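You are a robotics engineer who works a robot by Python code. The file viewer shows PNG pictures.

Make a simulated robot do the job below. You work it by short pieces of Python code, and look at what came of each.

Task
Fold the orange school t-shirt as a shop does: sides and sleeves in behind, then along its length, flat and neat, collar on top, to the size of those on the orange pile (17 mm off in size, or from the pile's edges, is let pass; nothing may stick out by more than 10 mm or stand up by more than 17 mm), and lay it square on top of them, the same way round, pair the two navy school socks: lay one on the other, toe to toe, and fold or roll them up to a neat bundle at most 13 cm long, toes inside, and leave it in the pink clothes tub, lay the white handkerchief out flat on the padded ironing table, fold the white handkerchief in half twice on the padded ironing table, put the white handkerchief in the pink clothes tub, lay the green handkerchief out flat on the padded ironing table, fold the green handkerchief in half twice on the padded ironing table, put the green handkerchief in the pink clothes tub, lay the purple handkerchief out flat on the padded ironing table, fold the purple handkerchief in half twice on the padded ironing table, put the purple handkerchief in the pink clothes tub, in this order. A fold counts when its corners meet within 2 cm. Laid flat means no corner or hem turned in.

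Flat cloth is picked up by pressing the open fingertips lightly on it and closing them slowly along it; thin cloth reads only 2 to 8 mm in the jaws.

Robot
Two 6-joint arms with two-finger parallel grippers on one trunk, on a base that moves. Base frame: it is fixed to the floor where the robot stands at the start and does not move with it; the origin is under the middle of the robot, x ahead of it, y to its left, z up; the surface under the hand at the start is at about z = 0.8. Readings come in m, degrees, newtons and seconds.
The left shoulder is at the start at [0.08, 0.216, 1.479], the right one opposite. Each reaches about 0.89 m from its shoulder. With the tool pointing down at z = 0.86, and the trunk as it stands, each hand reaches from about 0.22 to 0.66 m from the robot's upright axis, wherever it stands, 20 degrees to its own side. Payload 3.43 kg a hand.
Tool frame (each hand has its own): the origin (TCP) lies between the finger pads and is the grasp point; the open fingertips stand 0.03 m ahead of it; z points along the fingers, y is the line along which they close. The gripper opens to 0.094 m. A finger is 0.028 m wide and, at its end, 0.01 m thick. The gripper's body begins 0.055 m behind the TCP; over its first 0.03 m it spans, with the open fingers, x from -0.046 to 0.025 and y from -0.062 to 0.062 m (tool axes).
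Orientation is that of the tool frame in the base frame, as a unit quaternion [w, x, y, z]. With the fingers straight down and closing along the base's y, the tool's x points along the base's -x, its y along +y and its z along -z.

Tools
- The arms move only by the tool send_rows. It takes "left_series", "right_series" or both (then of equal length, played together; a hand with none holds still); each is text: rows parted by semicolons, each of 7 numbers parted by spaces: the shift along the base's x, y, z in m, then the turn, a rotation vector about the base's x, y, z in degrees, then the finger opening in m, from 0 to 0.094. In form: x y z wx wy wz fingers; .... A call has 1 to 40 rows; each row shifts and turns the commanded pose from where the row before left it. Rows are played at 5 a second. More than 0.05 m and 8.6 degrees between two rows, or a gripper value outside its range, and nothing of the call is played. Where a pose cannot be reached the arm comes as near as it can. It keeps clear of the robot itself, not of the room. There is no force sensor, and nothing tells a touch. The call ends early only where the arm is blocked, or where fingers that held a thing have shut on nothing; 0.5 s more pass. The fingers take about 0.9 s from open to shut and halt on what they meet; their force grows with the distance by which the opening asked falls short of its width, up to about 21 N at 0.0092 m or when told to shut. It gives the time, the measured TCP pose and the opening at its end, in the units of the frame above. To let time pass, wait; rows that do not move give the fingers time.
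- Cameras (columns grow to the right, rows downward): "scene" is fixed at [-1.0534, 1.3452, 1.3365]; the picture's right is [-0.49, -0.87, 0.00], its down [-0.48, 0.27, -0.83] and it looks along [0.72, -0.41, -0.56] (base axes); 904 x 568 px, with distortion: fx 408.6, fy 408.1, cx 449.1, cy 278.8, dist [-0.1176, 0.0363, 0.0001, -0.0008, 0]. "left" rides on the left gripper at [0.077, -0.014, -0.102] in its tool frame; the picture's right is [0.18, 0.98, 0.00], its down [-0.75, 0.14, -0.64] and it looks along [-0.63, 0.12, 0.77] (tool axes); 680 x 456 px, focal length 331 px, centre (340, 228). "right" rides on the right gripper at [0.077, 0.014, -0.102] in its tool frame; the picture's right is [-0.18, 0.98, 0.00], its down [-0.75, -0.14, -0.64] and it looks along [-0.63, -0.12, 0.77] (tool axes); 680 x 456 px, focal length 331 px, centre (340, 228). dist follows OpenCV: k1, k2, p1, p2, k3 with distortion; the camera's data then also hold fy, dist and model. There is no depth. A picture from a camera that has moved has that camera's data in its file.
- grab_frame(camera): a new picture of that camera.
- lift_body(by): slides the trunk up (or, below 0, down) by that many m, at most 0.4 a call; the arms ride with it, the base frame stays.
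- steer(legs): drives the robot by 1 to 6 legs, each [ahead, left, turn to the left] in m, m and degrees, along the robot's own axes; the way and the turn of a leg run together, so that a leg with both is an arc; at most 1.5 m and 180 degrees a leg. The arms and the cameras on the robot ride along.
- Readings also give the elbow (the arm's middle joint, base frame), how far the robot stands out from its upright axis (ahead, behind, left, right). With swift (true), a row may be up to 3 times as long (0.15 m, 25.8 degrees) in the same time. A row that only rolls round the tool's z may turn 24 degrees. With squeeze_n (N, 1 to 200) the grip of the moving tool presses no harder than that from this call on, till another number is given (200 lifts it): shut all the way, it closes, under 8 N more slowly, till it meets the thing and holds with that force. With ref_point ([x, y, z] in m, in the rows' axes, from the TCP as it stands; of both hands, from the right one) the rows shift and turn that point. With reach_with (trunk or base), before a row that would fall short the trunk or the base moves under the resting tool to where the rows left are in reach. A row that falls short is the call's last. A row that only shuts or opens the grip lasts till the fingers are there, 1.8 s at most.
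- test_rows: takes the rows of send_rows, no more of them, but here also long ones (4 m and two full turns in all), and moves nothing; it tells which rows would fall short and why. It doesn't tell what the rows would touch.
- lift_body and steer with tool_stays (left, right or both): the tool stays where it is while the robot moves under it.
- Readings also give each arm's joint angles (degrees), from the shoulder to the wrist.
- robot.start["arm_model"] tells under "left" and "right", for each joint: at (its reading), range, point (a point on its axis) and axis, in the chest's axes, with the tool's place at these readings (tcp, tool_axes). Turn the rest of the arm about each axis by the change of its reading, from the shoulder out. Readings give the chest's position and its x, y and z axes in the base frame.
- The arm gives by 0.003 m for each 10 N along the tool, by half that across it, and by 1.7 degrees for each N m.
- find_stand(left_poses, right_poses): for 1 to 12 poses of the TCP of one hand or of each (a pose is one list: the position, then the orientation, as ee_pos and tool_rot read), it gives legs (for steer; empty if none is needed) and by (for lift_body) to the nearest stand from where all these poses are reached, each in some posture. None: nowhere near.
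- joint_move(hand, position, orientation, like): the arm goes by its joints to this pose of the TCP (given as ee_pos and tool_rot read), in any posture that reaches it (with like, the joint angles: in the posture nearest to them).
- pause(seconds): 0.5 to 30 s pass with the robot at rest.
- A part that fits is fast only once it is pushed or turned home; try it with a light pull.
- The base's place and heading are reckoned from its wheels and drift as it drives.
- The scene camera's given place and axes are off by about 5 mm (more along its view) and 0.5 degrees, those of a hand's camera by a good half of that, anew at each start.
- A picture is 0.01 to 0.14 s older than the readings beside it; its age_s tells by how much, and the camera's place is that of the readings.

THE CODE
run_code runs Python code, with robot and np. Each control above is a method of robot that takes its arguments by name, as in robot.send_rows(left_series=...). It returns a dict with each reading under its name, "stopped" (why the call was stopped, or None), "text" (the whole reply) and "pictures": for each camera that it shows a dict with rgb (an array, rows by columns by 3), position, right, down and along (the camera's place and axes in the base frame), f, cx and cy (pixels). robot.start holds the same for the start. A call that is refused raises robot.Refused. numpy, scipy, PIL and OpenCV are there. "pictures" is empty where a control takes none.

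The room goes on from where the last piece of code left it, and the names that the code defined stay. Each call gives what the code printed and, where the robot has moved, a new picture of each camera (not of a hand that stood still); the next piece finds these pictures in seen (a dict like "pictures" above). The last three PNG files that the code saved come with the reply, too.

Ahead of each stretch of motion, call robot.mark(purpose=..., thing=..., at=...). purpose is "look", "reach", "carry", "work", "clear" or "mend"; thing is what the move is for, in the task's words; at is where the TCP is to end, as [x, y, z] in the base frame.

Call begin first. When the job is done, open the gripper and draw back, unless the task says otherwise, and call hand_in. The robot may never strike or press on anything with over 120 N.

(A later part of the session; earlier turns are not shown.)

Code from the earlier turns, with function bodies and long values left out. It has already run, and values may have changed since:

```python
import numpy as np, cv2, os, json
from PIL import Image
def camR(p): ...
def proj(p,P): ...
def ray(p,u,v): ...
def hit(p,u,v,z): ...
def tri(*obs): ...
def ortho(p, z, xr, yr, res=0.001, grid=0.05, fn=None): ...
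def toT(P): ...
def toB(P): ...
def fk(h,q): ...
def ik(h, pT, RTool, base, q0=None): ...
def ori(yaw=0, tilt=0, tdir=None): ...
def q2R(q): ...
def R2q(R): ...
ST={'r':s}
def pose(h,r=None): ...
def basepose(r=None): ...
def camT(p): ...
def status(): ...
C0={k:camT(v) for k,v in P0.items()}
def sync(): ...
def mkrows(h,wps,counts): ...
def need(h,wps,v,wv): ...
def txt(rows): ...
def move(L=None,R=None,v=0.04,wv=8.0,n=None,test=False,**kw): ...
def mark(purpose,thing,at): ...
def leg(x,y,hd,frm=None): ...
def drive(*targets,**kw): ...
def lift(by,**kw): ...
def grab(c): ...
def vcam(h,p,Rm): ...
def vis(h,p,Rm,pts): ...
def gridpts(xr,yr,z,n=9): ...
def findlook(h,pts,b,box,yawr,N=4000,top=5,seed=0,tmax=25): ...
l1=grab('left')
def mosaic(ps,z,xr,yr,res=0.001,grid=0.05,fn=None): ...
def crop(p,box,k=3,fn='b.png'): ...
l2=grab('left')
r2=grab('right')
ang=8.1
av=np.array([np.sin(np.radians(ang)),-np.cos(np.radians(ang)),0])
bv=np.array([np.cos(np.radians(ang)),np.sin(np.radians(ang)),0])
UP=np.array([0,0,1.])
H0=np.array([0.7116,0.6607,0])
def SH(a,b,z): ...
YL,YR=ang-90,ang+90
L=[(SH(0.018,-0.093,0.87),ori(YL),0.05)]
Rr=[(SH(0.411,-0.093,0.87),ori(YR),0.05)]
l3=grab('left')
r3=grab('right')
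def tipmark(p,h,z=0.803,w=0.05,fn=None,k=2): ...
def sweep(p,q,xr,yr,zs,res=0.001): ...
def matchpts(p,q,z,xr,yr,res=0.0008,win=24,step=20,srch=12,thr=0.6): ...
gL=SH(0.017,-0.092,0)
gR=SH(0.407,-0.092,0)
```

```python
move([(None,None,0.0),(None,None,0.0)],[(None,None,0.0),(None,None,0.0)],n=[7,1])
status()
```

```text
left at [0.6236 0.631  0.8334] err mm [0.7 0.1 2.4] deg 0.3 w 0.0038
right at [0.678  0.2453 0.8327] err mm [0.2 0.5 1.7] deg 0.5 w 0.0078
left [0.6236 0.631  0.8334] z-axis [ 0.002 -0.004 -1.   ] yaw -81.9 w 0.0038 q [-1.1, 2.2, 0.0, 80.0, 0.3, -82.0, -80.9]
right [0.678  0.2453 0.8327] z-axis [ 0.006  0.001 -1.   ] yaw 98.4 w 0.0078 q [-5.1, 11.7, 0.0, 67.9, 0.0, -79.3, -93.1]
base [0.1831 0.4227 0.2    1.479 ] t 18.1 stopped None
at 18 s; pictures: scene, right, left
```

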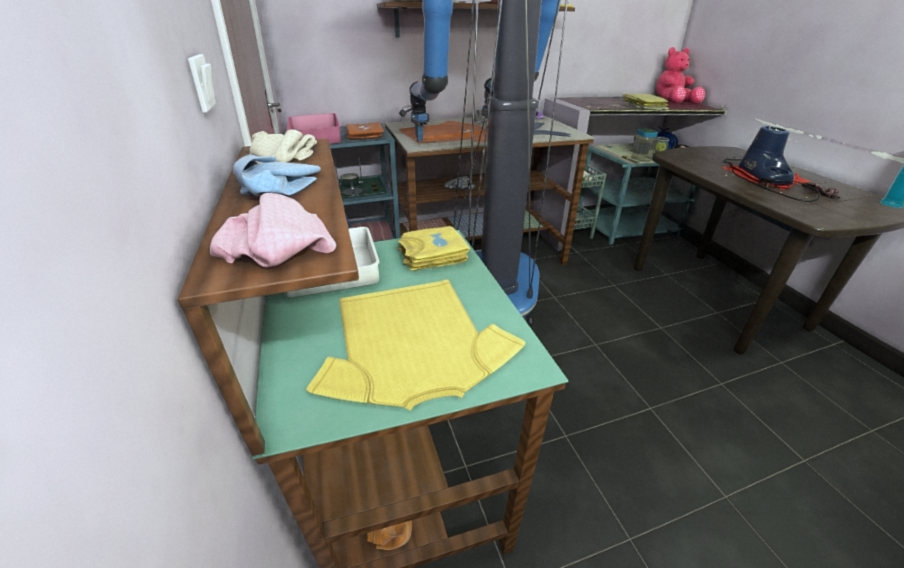

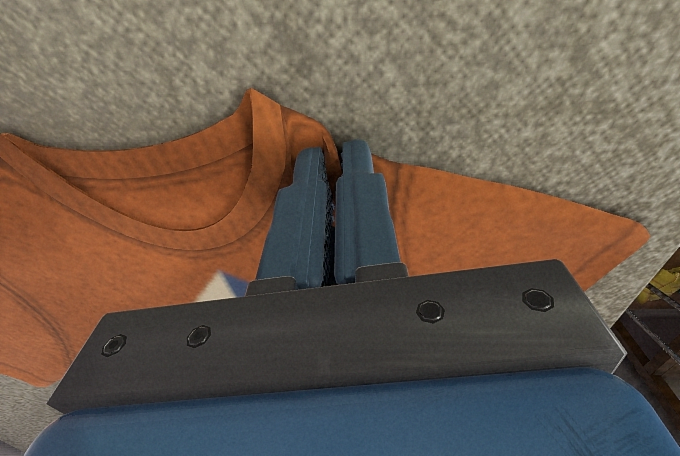

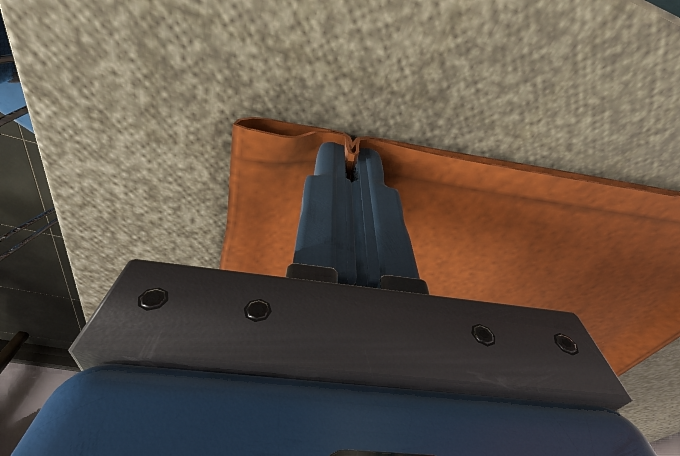

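```python
l4=grab('left'); r4=grab('right')
crop(l4,(215,90,435,220),6,'a.png'); crop(r4,(230,80,430,230),6,'b.png')
print(hit(l4,235,122,0.805),hit(r4,251,89,0.805),hit(r4,648,230,0.805),hit(r3,627,197,0.805))
```

```text
[0.5758 0.6414 0.805 ] [0.7103 0.2046 0.805 ] [0.5237 0.281  0.805 ] [0.506  0.2871 0.805 ]
at 18 s; pictures: a.png, b.png
```

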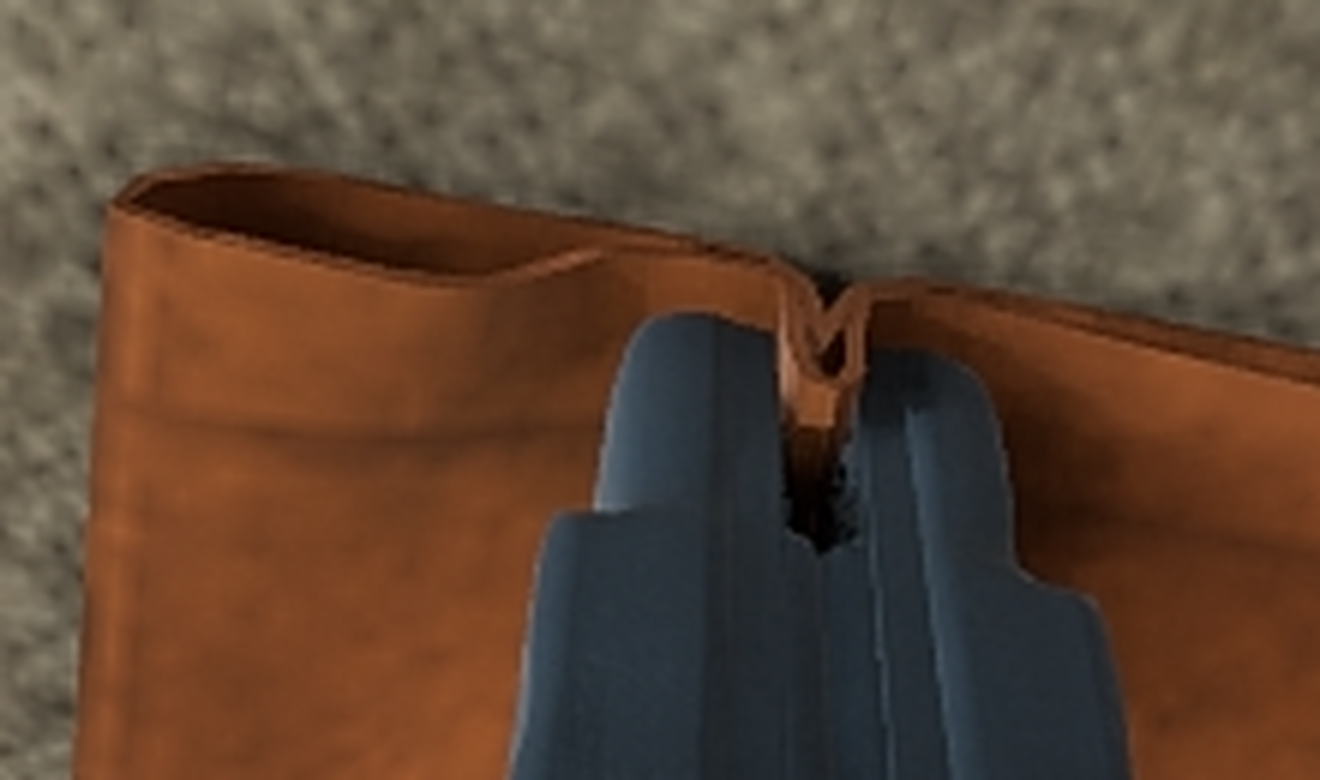

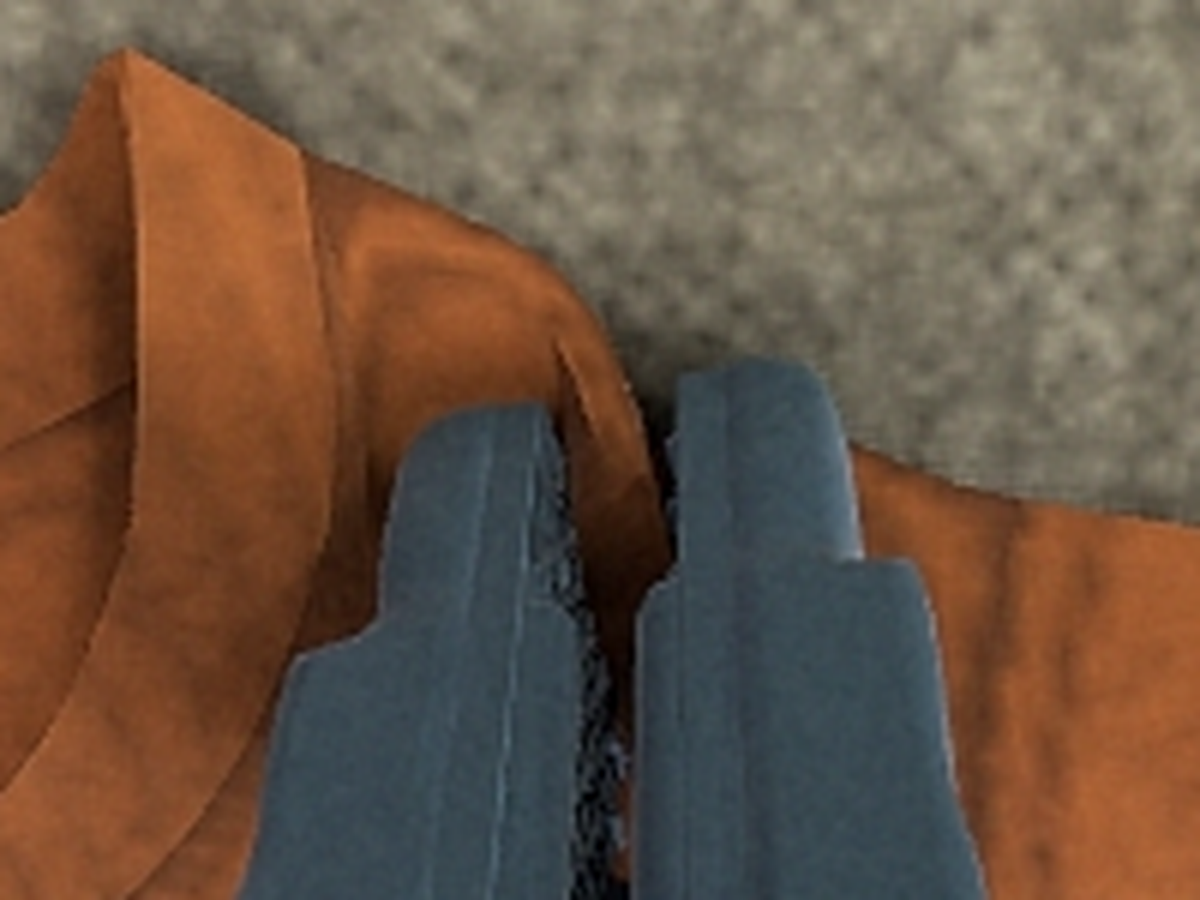

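```python
mark('work','orange school t-shirt',gR+0.09*bv+1.005*UP)
def both(db,z,tl=0,td=None,st=0.002,w=None):
    return (gL+db*bv-st*av+z*UP,ori(YL,tl,td),w),(gR+db*bv+st*av+z*UP,ori(YR,tl,td),w)
W=[both(0.005,0.86,st=0.001),both(0.05,0.95),both(0.09,1.005)]
move([w[0] for w in W],[w[1] for w in W],v=0.02)
status()
```

```text
left at [0.7118 0.645  1.0054] err mm [ 0.1 -0.6  0.4] deg 0.3 w 0.0037
right at [0.7678 0.2557 1.005 ] err mm [0.5 0.2 0. ] deg 0.4 w 0.0035
left [0.7118 0.645  1.0054] z-axis [-0.001 -0.004 -1.   ] yaw -81.9 w 0.0037 q [0.8, 16.2, 0.0, 93.0, 0.3, -109.2, -82.7]
right [0.7678 0.2557 1.005 ] z-axis [ 0.003  0.001 -1.   ] yaw 98.4 w 0.0035 q [-5.4, 25.3, 0.0, 79.0, 0.0, -104.1, -92.9]
base [0.1836 0.4228 0.2    1.479 ] t 21.3 stopped None
at 21 s; pictures: scene, right, left
```

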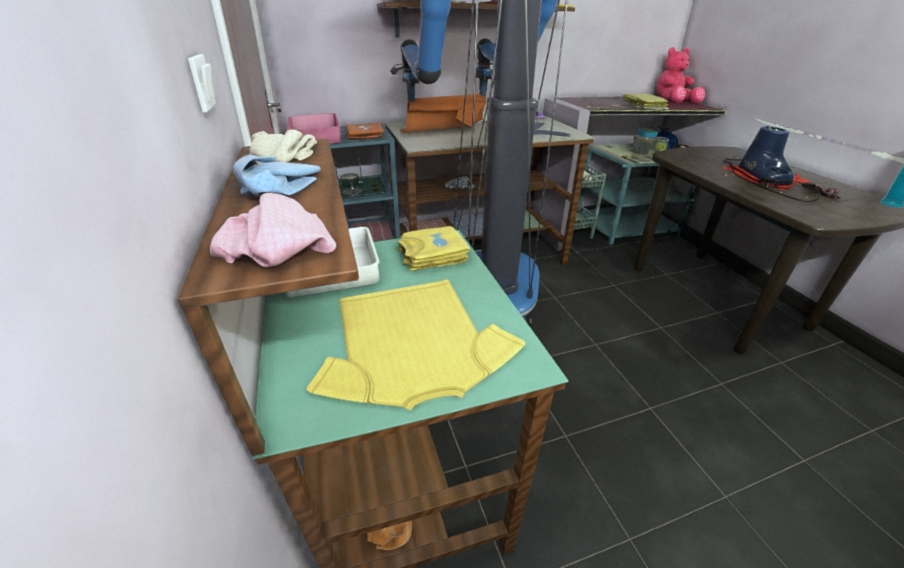

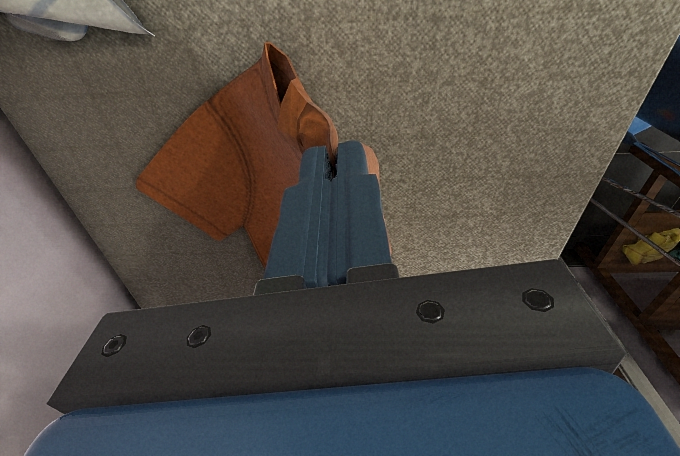

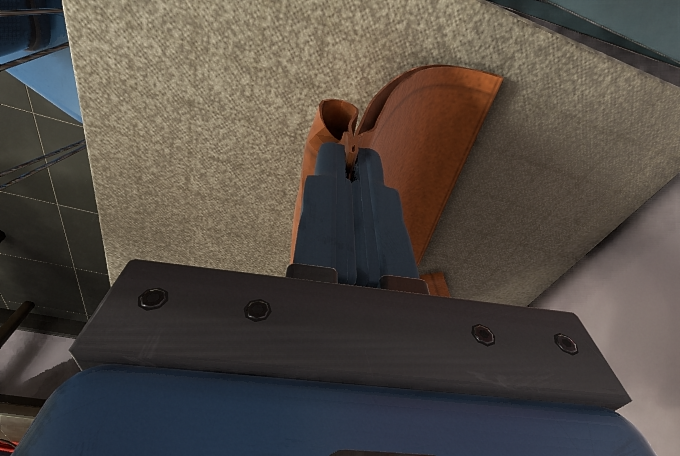

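```python
s2=grab('scene'); l5=grab('left'); r5=grab('right')
crop(s2,(390,75,510,150),10,'a.png'); crop(l5,(270,50,520,290),4,'b.png')
```

```text
at 22 s; pictures: a.png, b.png
```

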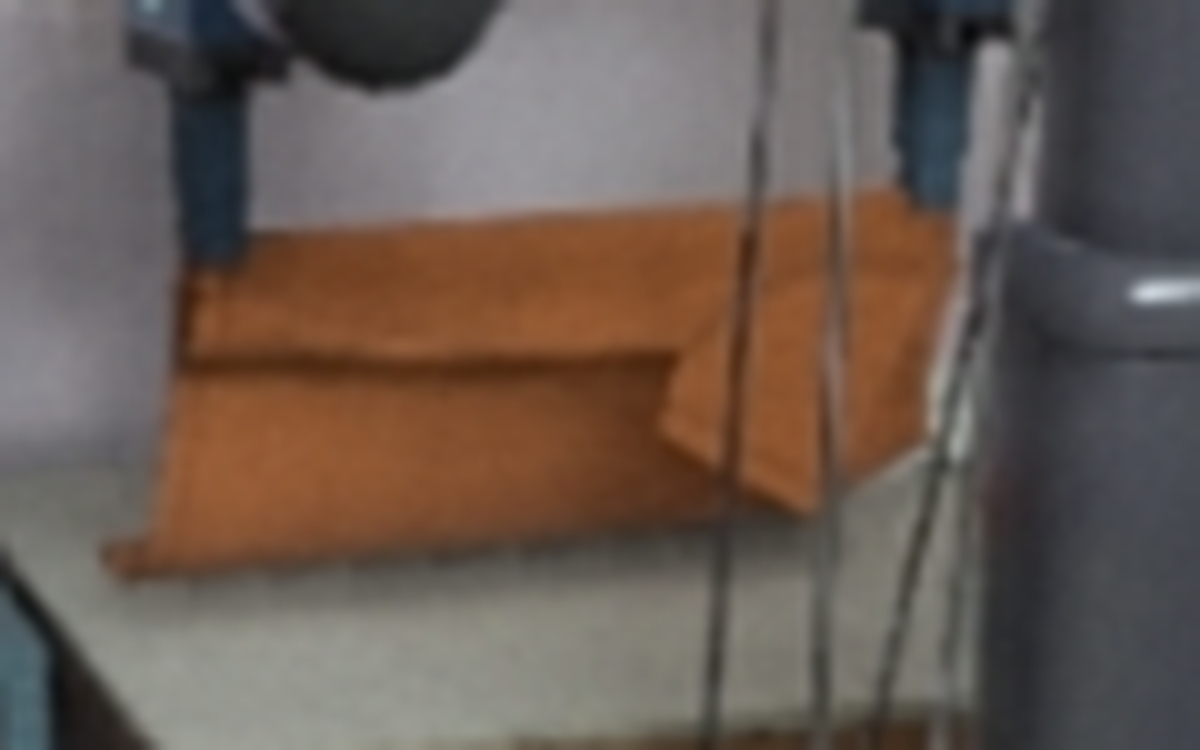

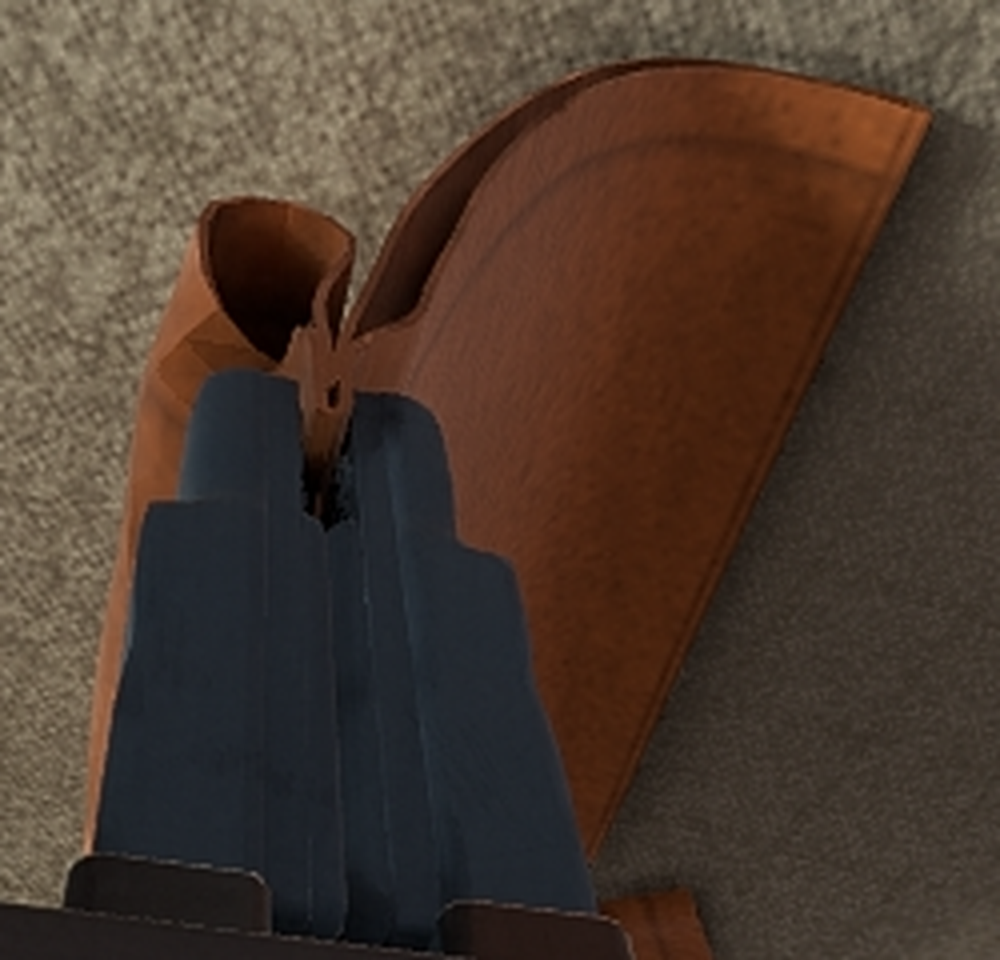

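```python
ZT=0.802
def tip(p,Rm,w=None): return (np.array(p,float)-0.03*Rm[:,2],Rm,w)
def bothT(db,h,tl=0,td=None,st=0.002,w=None):
    return tip(gL+db*bv-st*av+(ZT+h)*UP,ori(YL,tl,td),w),tip(gR+db*bv+st*av+(ZT+h)*UP,ori(YR,tl,td),w)
W=[bothT(0.055,0.15,4,ang),bothT(0.01,0.117,14,ang),bothT(-0.04,0.068,30,ang),bothT(-0.07,0.035,38,ang),bothT(-0.09,0.017,40,ang)]
L=[w[0] for w in W];Rr=[w[1] for w in W]
r=move(L,Rr,v=0.015,test=True)
if 'every row' in r['text']:
    move(L,Rr,v=0.015); status()
```

```text
20 rows: every row is in reach
left at [0.5144 0.618  0.8421] err mm [-0.   0.5  0.1] deg 0.4 w 0.0037
right at [0.5694 0.2274 0.8424] err mm [-0.6 -0.1  0.4] deg 0.4 w 0.0034
left [0.5144 0.618  0.8421] z-axis [ 0.637  0.084 -0.766] yaw -81.7 w 0.0037 q [-17.5, -31.1, 0.0, 99.7, -28.4, -34.6, -45.9]
right [0.5694 0.2274 0.8424] z-axis [ 0.635  0.096 -0.766] yaw 98.4 w 0.0034 q [0.0, -24.2, 0.0, 96.1, 10.1, -32.7, -104.9]
base [0.1832 0.423  0.2    1.479 ] t 26.1 stopped None
at 26 s; pictures: scene, right, left
```

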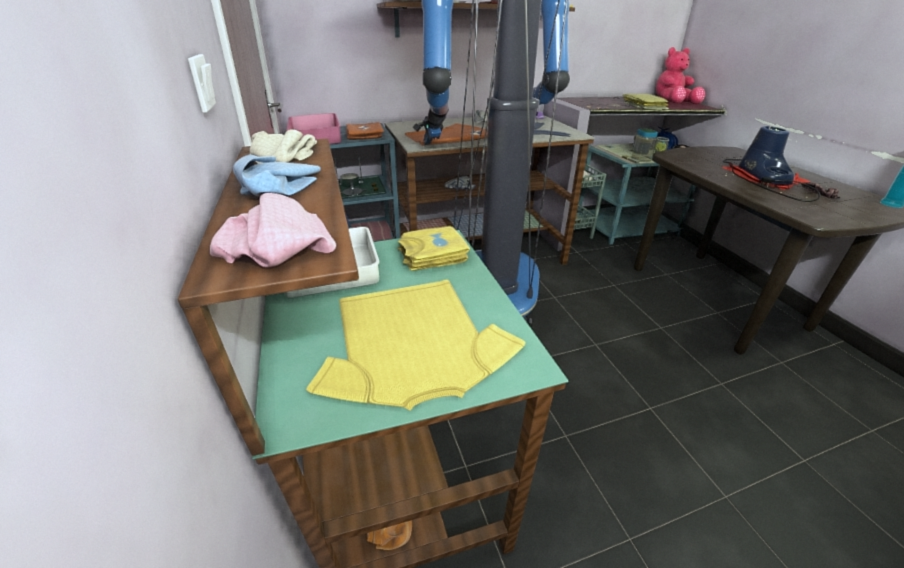

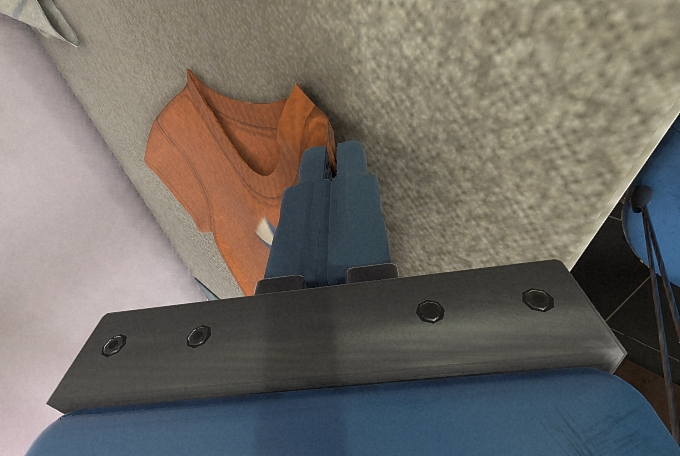

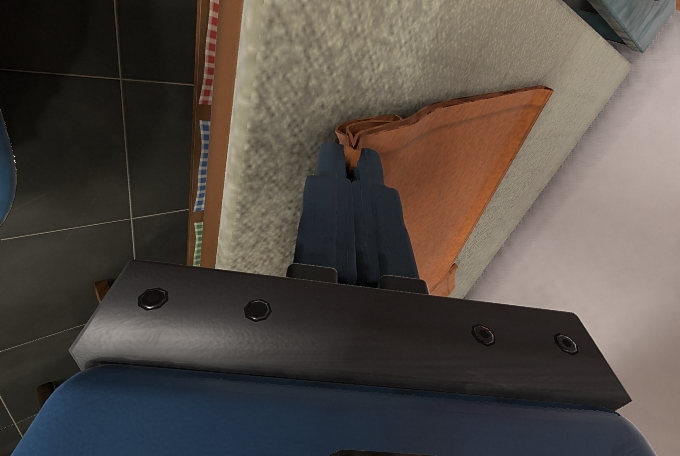

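```python
l6=grab('left'); r6=grab('right')
crop(l6,(300,70,570,230),5,'a.png'); crop(r6,(130,50,400,300),4,'b.png')
print(hit(l6,553,90,0.805),hit(r6,189,69,0.808),hit(r6,297,84,0.812))
```

```text
[0.7909 0.6728 0.805 ] [0.7142 0.2072 0.808 ] [0.6156 0.1953 0.812 ]
at 26 s; pictures: a.png, b.png
```

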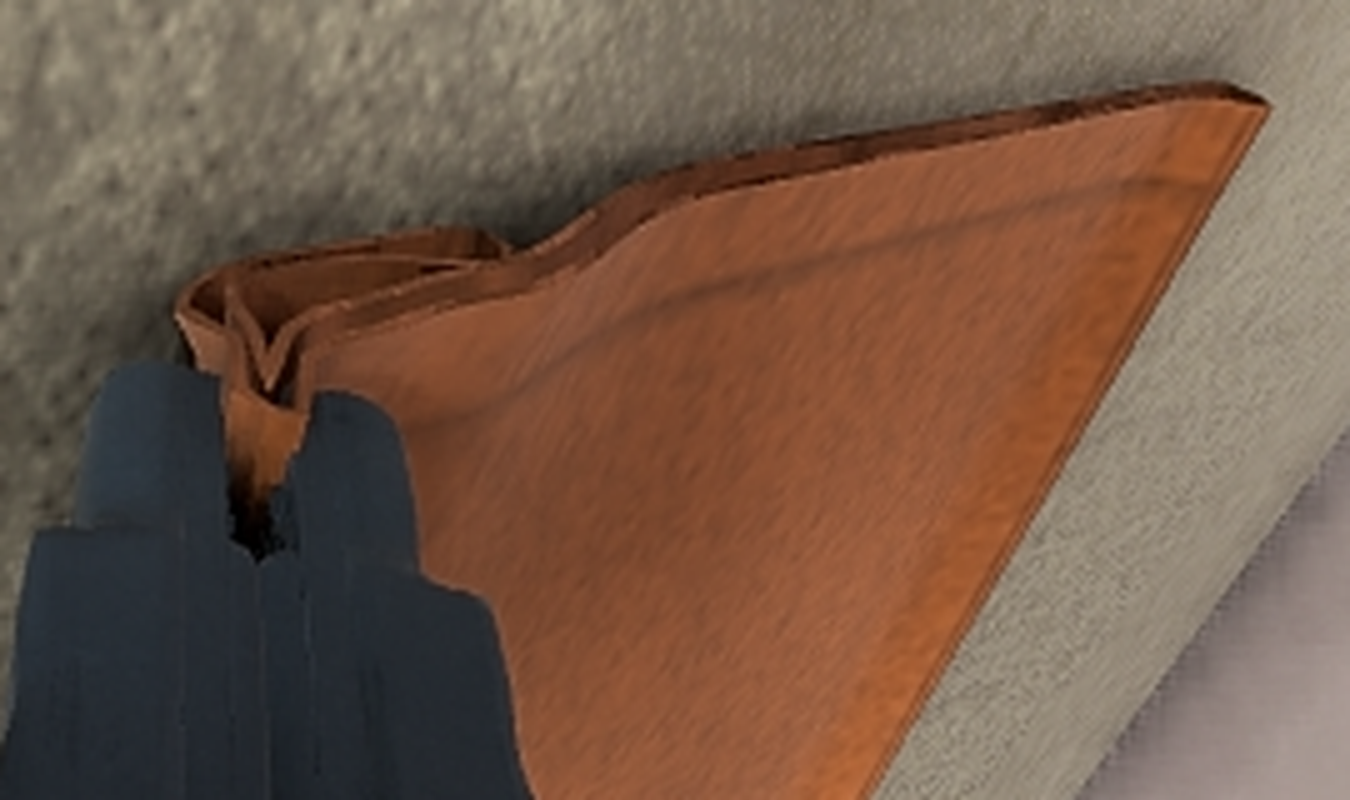

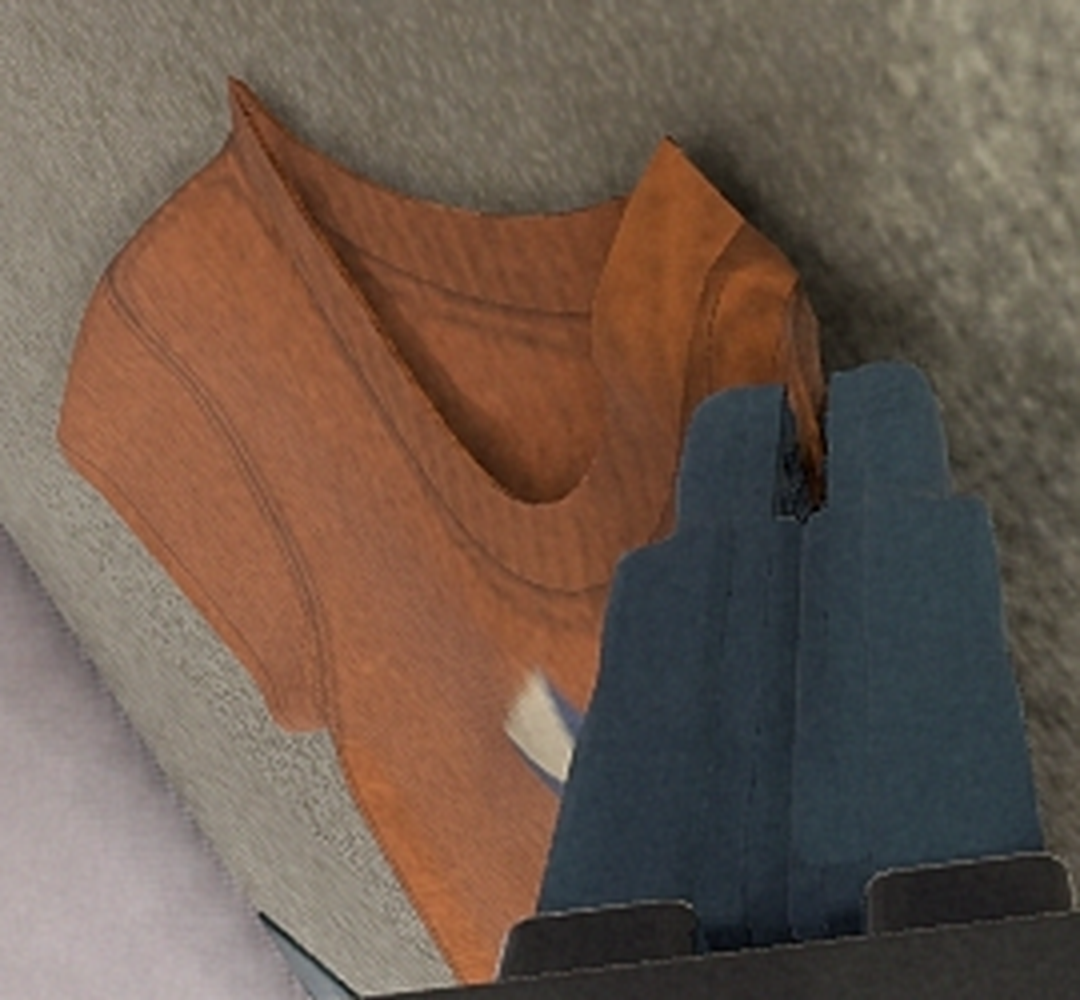

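```python
mark('clear','orange school t-shirt',gR+0.03*bv+0.96*UP)
W=[bothT(-0.09,0.017,40,ang,w=0.018),bothT(-0.112,0.04,38,ang,w=0.024),bothT(-0.08,0.10,20,ang,w=0.05),bothT(0.02,0.15,0,ang,w=0.094,st=-0.005)]
move([w[0] for w in W],[w[1] for w in W],v=[0.01,0.012,0.03,0.035]); status()
l7=grab('left'); r7=grab('right')
mosaic([l7,r7],0.808,(0.48,0.98),(0.15,0.72),0.0005,0.02,'a.png');
```

```text
left at [0.6451 0.6285 0.9817] err mm [ 1.7 -0.3 -0.3] deg 0.4 w 0.0941
right at [0.6991 0.2528 0.9808] err mm [ 2.2  0.3 -1.2] deg 0.4 w 0.0941
left [0.6451 0.6285 0.9817] z-axis [-0.002 -0.006 -1.   ] yaw -82.1 w 0.0941 q [-1.4, 5.1, 0.0, 103.3, 0.4, -108.5, -80.5]
right [0.6991 0.2528 0.9808] z-axis [-0.001  0.003 -1.   ] yaw 98.4 w 0.0941 q [-5.8, 13.8, 0.0, 91.9, 0.2, -105.7, -92.4]
base [0.1834 0.4227 0.2    1.479 ] t 30.3 stopped None
at 30 s; pictures: scene, right, left, a.png
```

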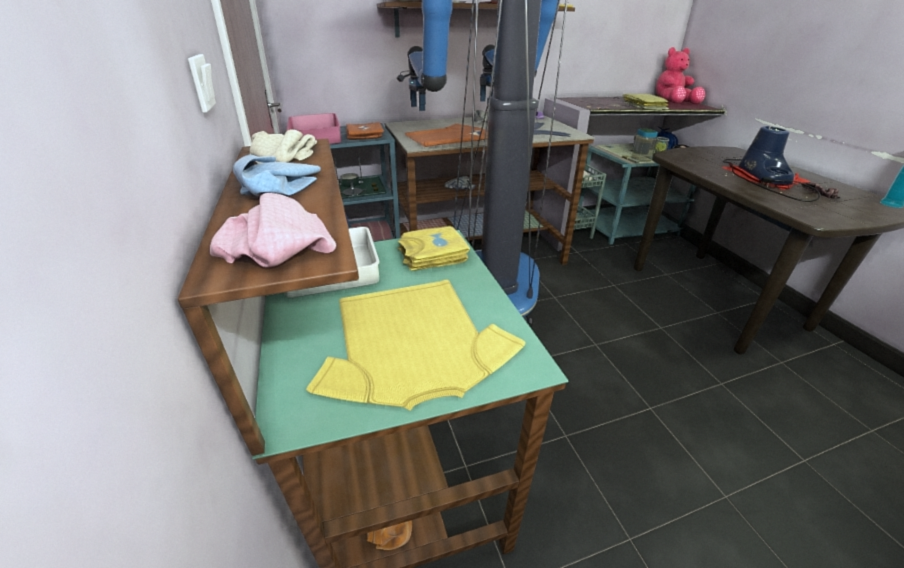

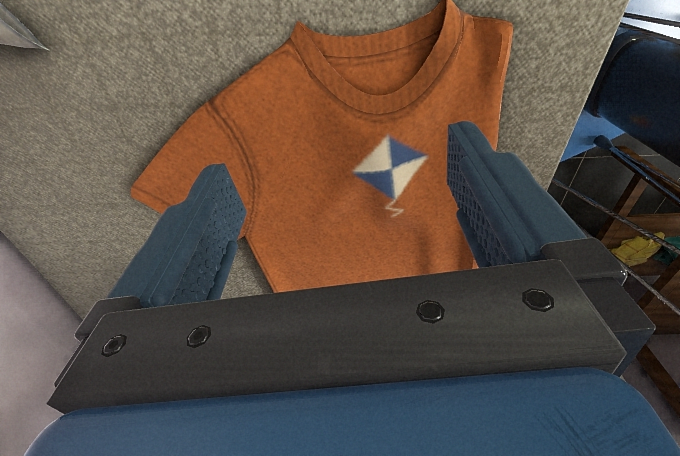

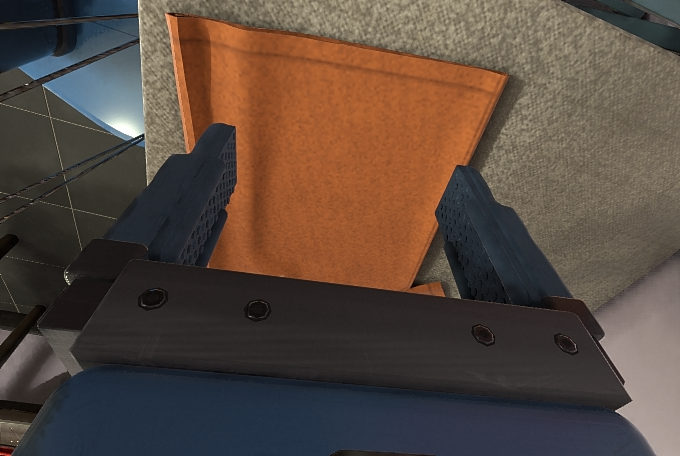

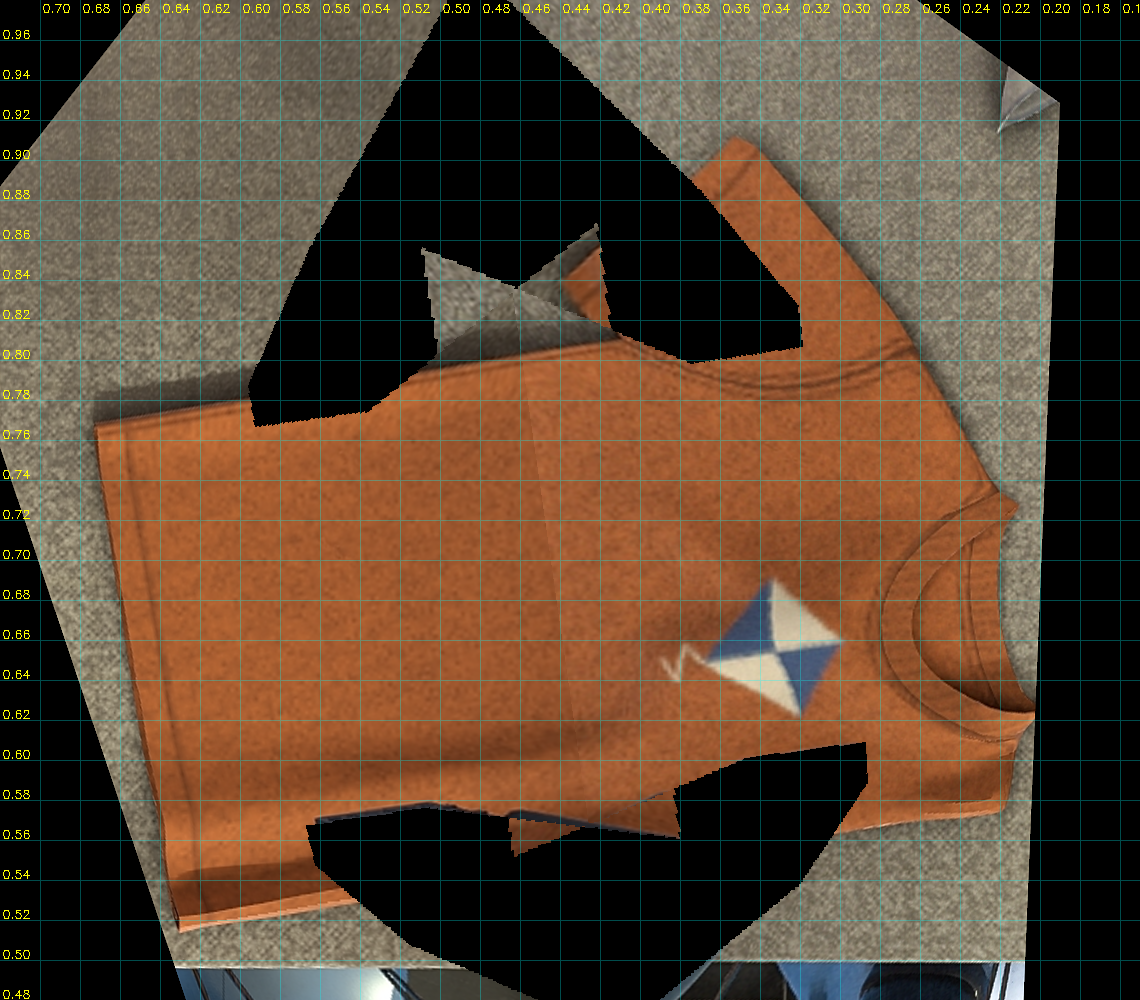

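```python
ang=8.8; av=np.array([np.sin(np.radians(ang)),-np.cos(np.radians(ang)),0]); bv=np.array([np.cos(np.radians(ang)),np.sin(np.radians(ang)),0])
H0=np.array([0.6076,0.646,0]); YL,YR=ang-90,ang+90
gL=SH(0.017,0.088,0); gR=np.array([0.754,0.256,0]); print(gL,gR,(gR-H0)@av,(gR-H0)@bv)
path=[bothT(0,0),bothT(-0.04,0.09),bothT(-0.11,0.155,5,ang),bothT(-0.165,0.178,8,ang),bothT(-0.13,0.15,0,ang),bothT(-0.09,0.115,12,ang+180),bothT(-0.05,0.07,25,ang+180),bothT(-0.012,0.02,32,ang+180),bothT(0.008,0.045,30,ang+180)]
for bx in(0.183,0.22):
    for cz in(1.42,1.38,1.34,1.30):
        print(bx,cz,[(round(ik('left',*w[0][:2],(bx,0.4227,0,cz))[1]),round(ik('right',*w[1][:2],(bx,0.4227,0,cz))[1])) for w in path])
```

```text
[0.6972 0.6427 0.    ] [0.754 0.256 0.   ] 0.40780619519613875 0.08501215889300046
0.183 1.42 [(0, 0), (0, 0), (4, 1), (6, 7), (15, 13), (26, 18), (19, 0), (0, 27), (0, 24)]
0.183 1.38 [(0, 0), (0, 0), (23, 20), (25, 26), (34, 32), (46, 40), (45, 21), (0, 13), (2, 11)]
0.183 1.34 [(0, 0), (20, 10), (42, 40), (46, 45), (53, 52), (66, 61), (69, 50), (25, 1), (29, 0)]
0.183 1.3 [(0, 0), (39, 30), (61, 58), (75, 64), (72, 71), (86, 80), (91, 76), (45, 5), (47, 6)]
0.22 1.42 [(0, 0), (0, 0), (4, 3), (3, 7), (14, 15), (28, 24), (28, 10), (0, 7), (0, 4)]
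0.22 1.38 [(0, 0), (3, 0), (23, 23), (24, 25), (33, 34), (48, 45), (53, 39), (17, 0), (26, 0)]
0.22 1.34 [(0, 0), (23, 17), (42, 42), (57, 44), (51, 53), (67, 65), (75, 65), (49, 9), (57, 13)]
0.22 1.3 [(0, 0), (43, 37), (61, 61), (90, 68), (72, 72), (86, 85), (96, 87), (77, 30), (83, 31)]
at 30 s; pictures: none, as the robot has not moved
```

```python
def tiltrange(db,h,b):
    ok=[t for t in range(-20,45,3) if all(ik(hh,*bothT(db,h,t,ang+180)[i][:2],b)[1]<0.5 for i,hh in enumerate(('left','right')))]
    return (min(ok),max(ok)) if ok else None
for bx,hd,cz in[(0.183,0,1.479),(0.183,0,1.43),(0.21,4,1.479),(0.21,4,1.45),(0.21,4,1.42),(0.23,4,1.45)]:
    print(bx,hd,cz,[tiltrange(db,h,(bx,0.4227,hd,cz)) for db,h in[(-0.165,0.178),(-0.13,0.15),(-0.09,0.115),(-0.05,0.07),(-0.012,0.02),(0.008,0.045)]])
```

```text
0.183 0 1.479 [(-20, -2), (-20, 4), (-20, 13), (-20, 28), (-20, 10), (-20, 10)]
0.183 0 1.43 [(-20, -11), (-20, -5), (-20, 1), (-20, 16), (-20, 19), (-20, 19)]
0.21 4 1.479 [(-20, -2), (-20, 4), (-20, 13), (-20, 34), (-20, 19), (-20, 19)]
0.21 4 1.45 [(-20, -5), (-20, -2), (-20, 7), (-20, 22), (-20, 25), (-20, 25)]
0.21 4 1.42 [(-20, -11), (-20, -8), (-20, 1), (-20, 13), (-20, 28), (-20, 28)]
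0.23 4 1.45 [(-20, -5), (-20, -2), (-20, 7), (-20, 19), (-20, 28), (-20, 28)]
at 30 s; pictures: none, as the robot has not moved
```

```python
for z in(0.2,0.25,0.3): print(z,hit(l6,15,160,z),hit(r6,622,215,z),hit(l6,190,200,z))
print(tri((l6,15,160),(r6,622,215)))
print(ST['r']['stands out'])
for z in (0.15,0.2,0.25): print(hit(C0['scene'],545,229,z),hit(C0['scene'],470,240,z))
```

```text
0.2 [0.4264 0.3009 0.2   ] [0.4003 0.6312 0.2   ] [0.726  0.1668 0.2   ]
0.25 [0.4266 0.3279 0.25  ] [0.4079 0.5965 0.25  ] [0.7051 0.2032 0.25  ]
0.3 [0.4268 0.3549 0.3   ] [0.4154 0.5618 0.3   ] [0.6842 0.2397 0.3   ]
(array([0.434 , 0.4458, 0.4666]), [array([ 7.9, -1.2]), array([6.4, 1.8])])
[0.58, 0.41, 0.35, 0.38]
[ 0.7503 -0.1924  0.15  ] [0.748  0.3224 0.15  ]
[ 0.6631 -0.1385  0.2   ] [0.6609 0.3547 0.2   ]
[ 0.576  -0.0845  0.25  ] [0.5739 0.3869 0.25  ]
at 30 s; pictures: none, as the robot has not moved
```

```python
mark('reach','orange school t-shirt',gR+0.833*UP)
drive((0.218,0.423,5))
W=[bothT(0,0.04,st=0,w=0.05)]
move([w[0] for w in W],[w[1] for w in W],v=0.03); status()
l8=grab('left'); r8=grab('right')
Image.fromarray(np.hstack([tipmark(l8,'left',0.805)[:600,300:1100],tipmark(r8,'right',0.805)[:600,300:1100]])).save('a.png')
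```

```text
left [0.6624 0.6688 0.9802] z-axis [-0.003 -0.008 -1.   ] yaw -77.0 w 0.0941 q [-1.4, 5.1, 0.0, 103.3, 0.4, -108.4, -80.5]
right [0.7489 0.299  0.9795] z-axis [-0.003  0.002 -1.   ] yaw 103.4 w 0.0941 q [-5.8, 13.7, 0.0, 91.9, 0.2, -105.7, -92.4]
base [0.2216 0.4239 4.9    1.4789] t 31.9 stopped None
left at [0.6937 0.6426 0.8741] err mm [-3.5 -0.   2.1] deg 0.4 w 0.0498
right at [0.7501 0.2552 0.874 ] err mm [-3.9 -0.8  2. ] deg 0.2 w 0.0499
left [0.6937 0.6426 0.8741] z-axis [ 0.006 -0.002 -1.   ] yaw -81.1 w 0.0498 q [-5.3, 9.8, 0.0, 78.1, 0.2, -87.5, -80.9]
right [0.7501 0.2552 0.874 ] z-axis [ 0.003  0.001 -1.   ] yaw 98.9 w 0.0499 q [-0.2, 13.4, 0.0, 73.2, 0.0, -86.4, -93.6]
base [0.218  0.4227 4.9    1.479 ] t 33.8 stopped None
at 34 s; pictures: scene, right, left, a.png
```

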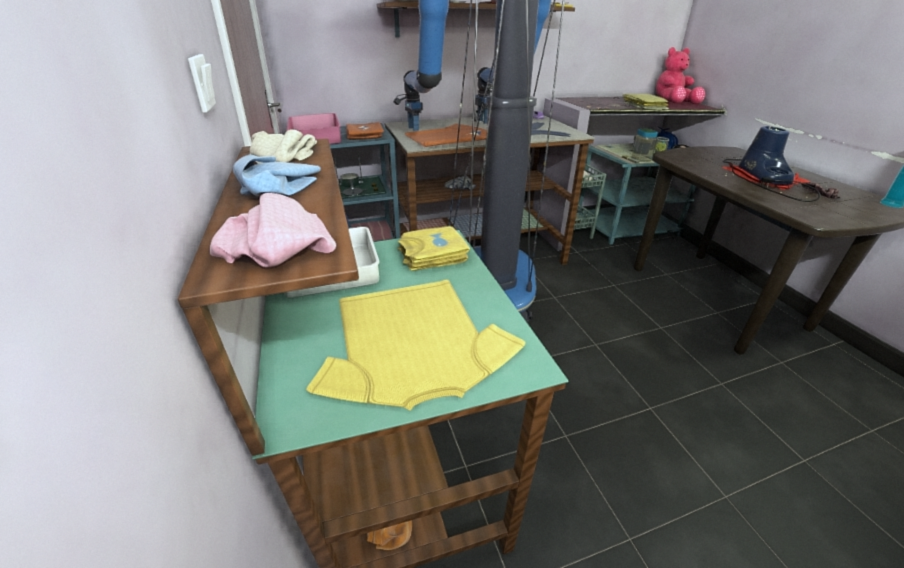

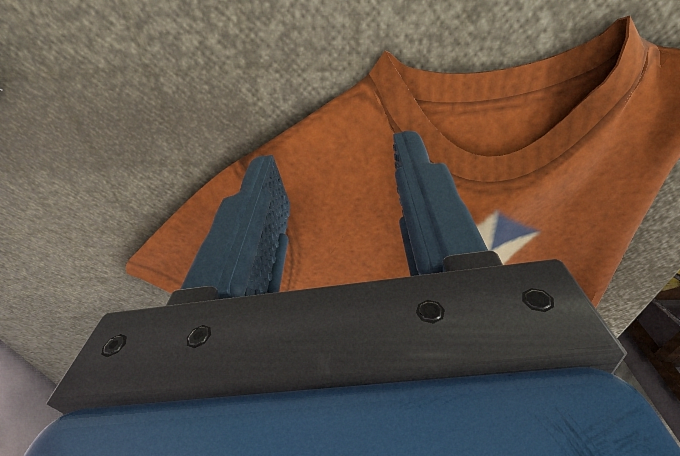

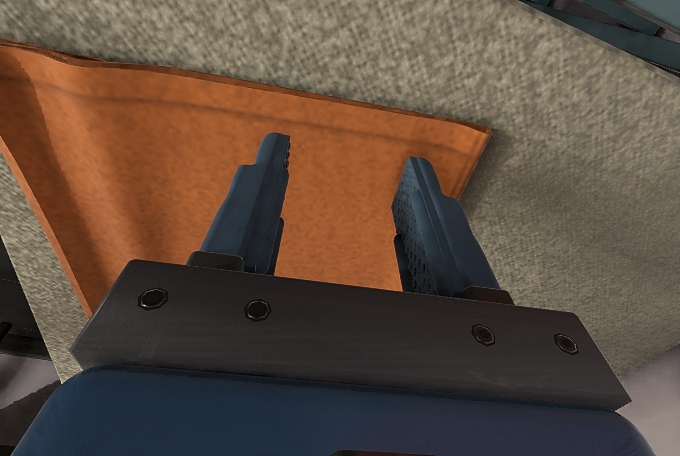

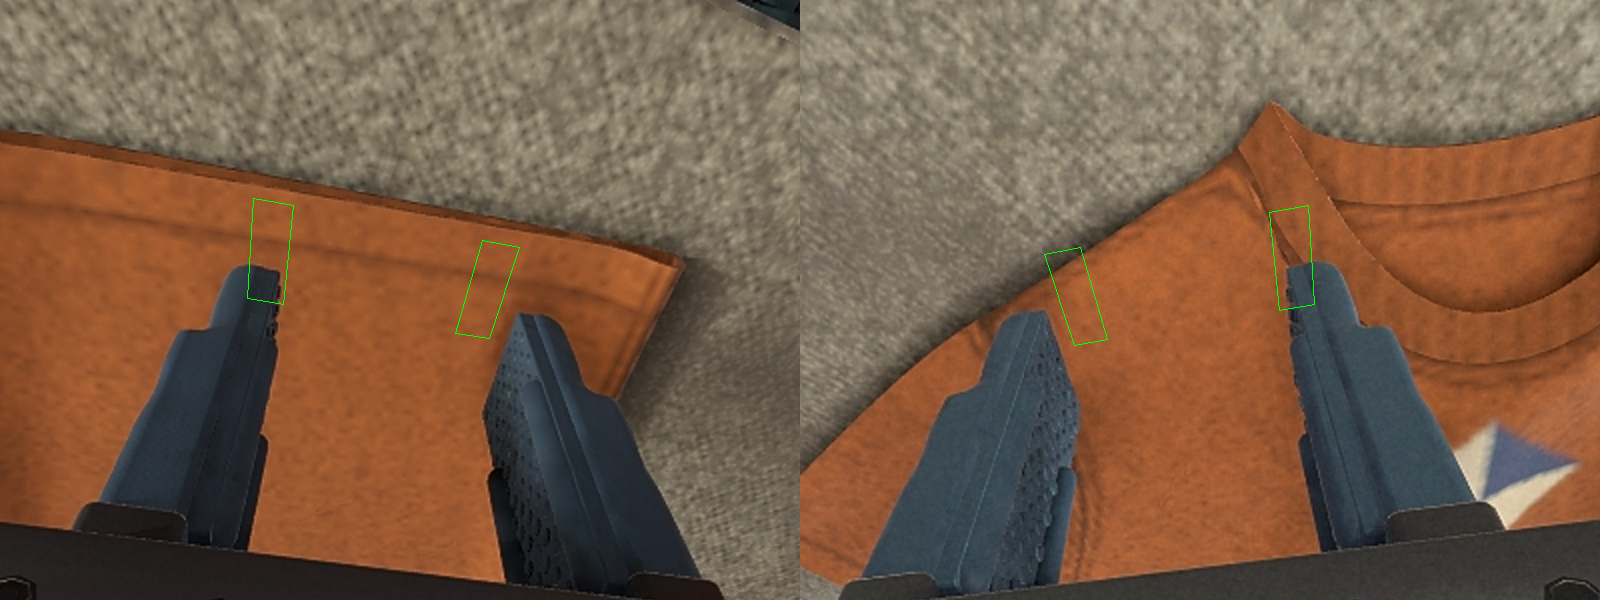

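```python
print(tri((l8,493,130),(l7,509,75)),hit(l8,493,130,0.806))
print(tri((r8,386,51),(r7,298,21)),hit(r8,386,51,0.808))
print(hit(r8,630,16,0.815),hit(r7,448,0,0.815), tri((r8,497,211),(r7,388,135)))
print(tri((r8,126,268),(r7,131,192)))
print(robot.grab_frame(camera='scene').keys())
```

```text
(array([0.7733, 0.672 , 0.7994]), [array([-0.6, -0. ]), array([0.3, 0. ])]) [0.7696 0.6738 0.806 ]
(array([0.7278, 0.2121, 0.803 ]), [array([ 0.3, -1.1]), array([-0.1,  0.8])]) [0.7285 0.2115 0.808 ]
[0.6303 0.2001 0.815 ] [0.625  0.2021 0.815 ] (array([0.6612, 0.2931, 0.822 ]), [array([ 0.6, -0.8]), array([-0.4,  0.6])])
(array([0.9079, 0.3467, 0.8101]), [array([ 0.4, -0. ]), array([-0.3, -0. ])])
dict_keys(['stopped', 'text', 'taken', 'pictures'])
at 34 s; pictures: none, as the robot has not moved
```

```python
sync()
gL=np.array([0.698,0.6435,0]); gR=np.array([0.755,0.258,0])
def pin(g,Rm,z0=0.8322,z1=0.8308): return [(g+0.84*UP,Rm,None),(g+z0*UP,None,None),(g+z0*UP,None,None),(g+z1*UP,None,0.0),(None,None,0.0)]
move(pin(gL,ori(YL)),pin(gR,ori(YR)),v=0.015,n=[1,2,1,8,1]); status()
l9=grab('left'); r9=grab('right')
def crop2(a,b_,box=(240,80,440,220),k=4,fn='a.png'):
    Image.fromarray(np.hstack([cv2.resize(p['rgb'][box[1]:box[3],box[0]:box[2]],None,fx=k,fy=k,interpolation=cv2.INTER_CUBIC) for p in(a,b_)])).save(fn)
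crop2(l9,r9)
```

```text
left at [0.6979 0.6431 0.8334] err mm [-0.1 -0.4  2.6] deg 0.4 w 0.0077
right at [0.7543 0.2579 0.8329] err mm [-0.7 -0.1  2.1] deg 0.2 w 0.0035
left [0.6979 0.6431 0.8334] z-axis [-0.001  0.006 -1.   ] yaw -81.5 w 0.0077 q [-5.4, 12.6, 0.0, 66.7, -0.3, -79.4, -81.1]
right [0.7543 0.2579 0.8329] z-axis [-0.001  0.003 -1.   ] yaw 98.8 w 0.0035 q [-0.4, 16.5, 0.0, 61.1, 0.1, -77.6, -93.3]
base [0.2166 0.4228 4.9    1.479 ] t 48.8 stopped None
at 49 s; pictures: scene, right, left, a.png
```

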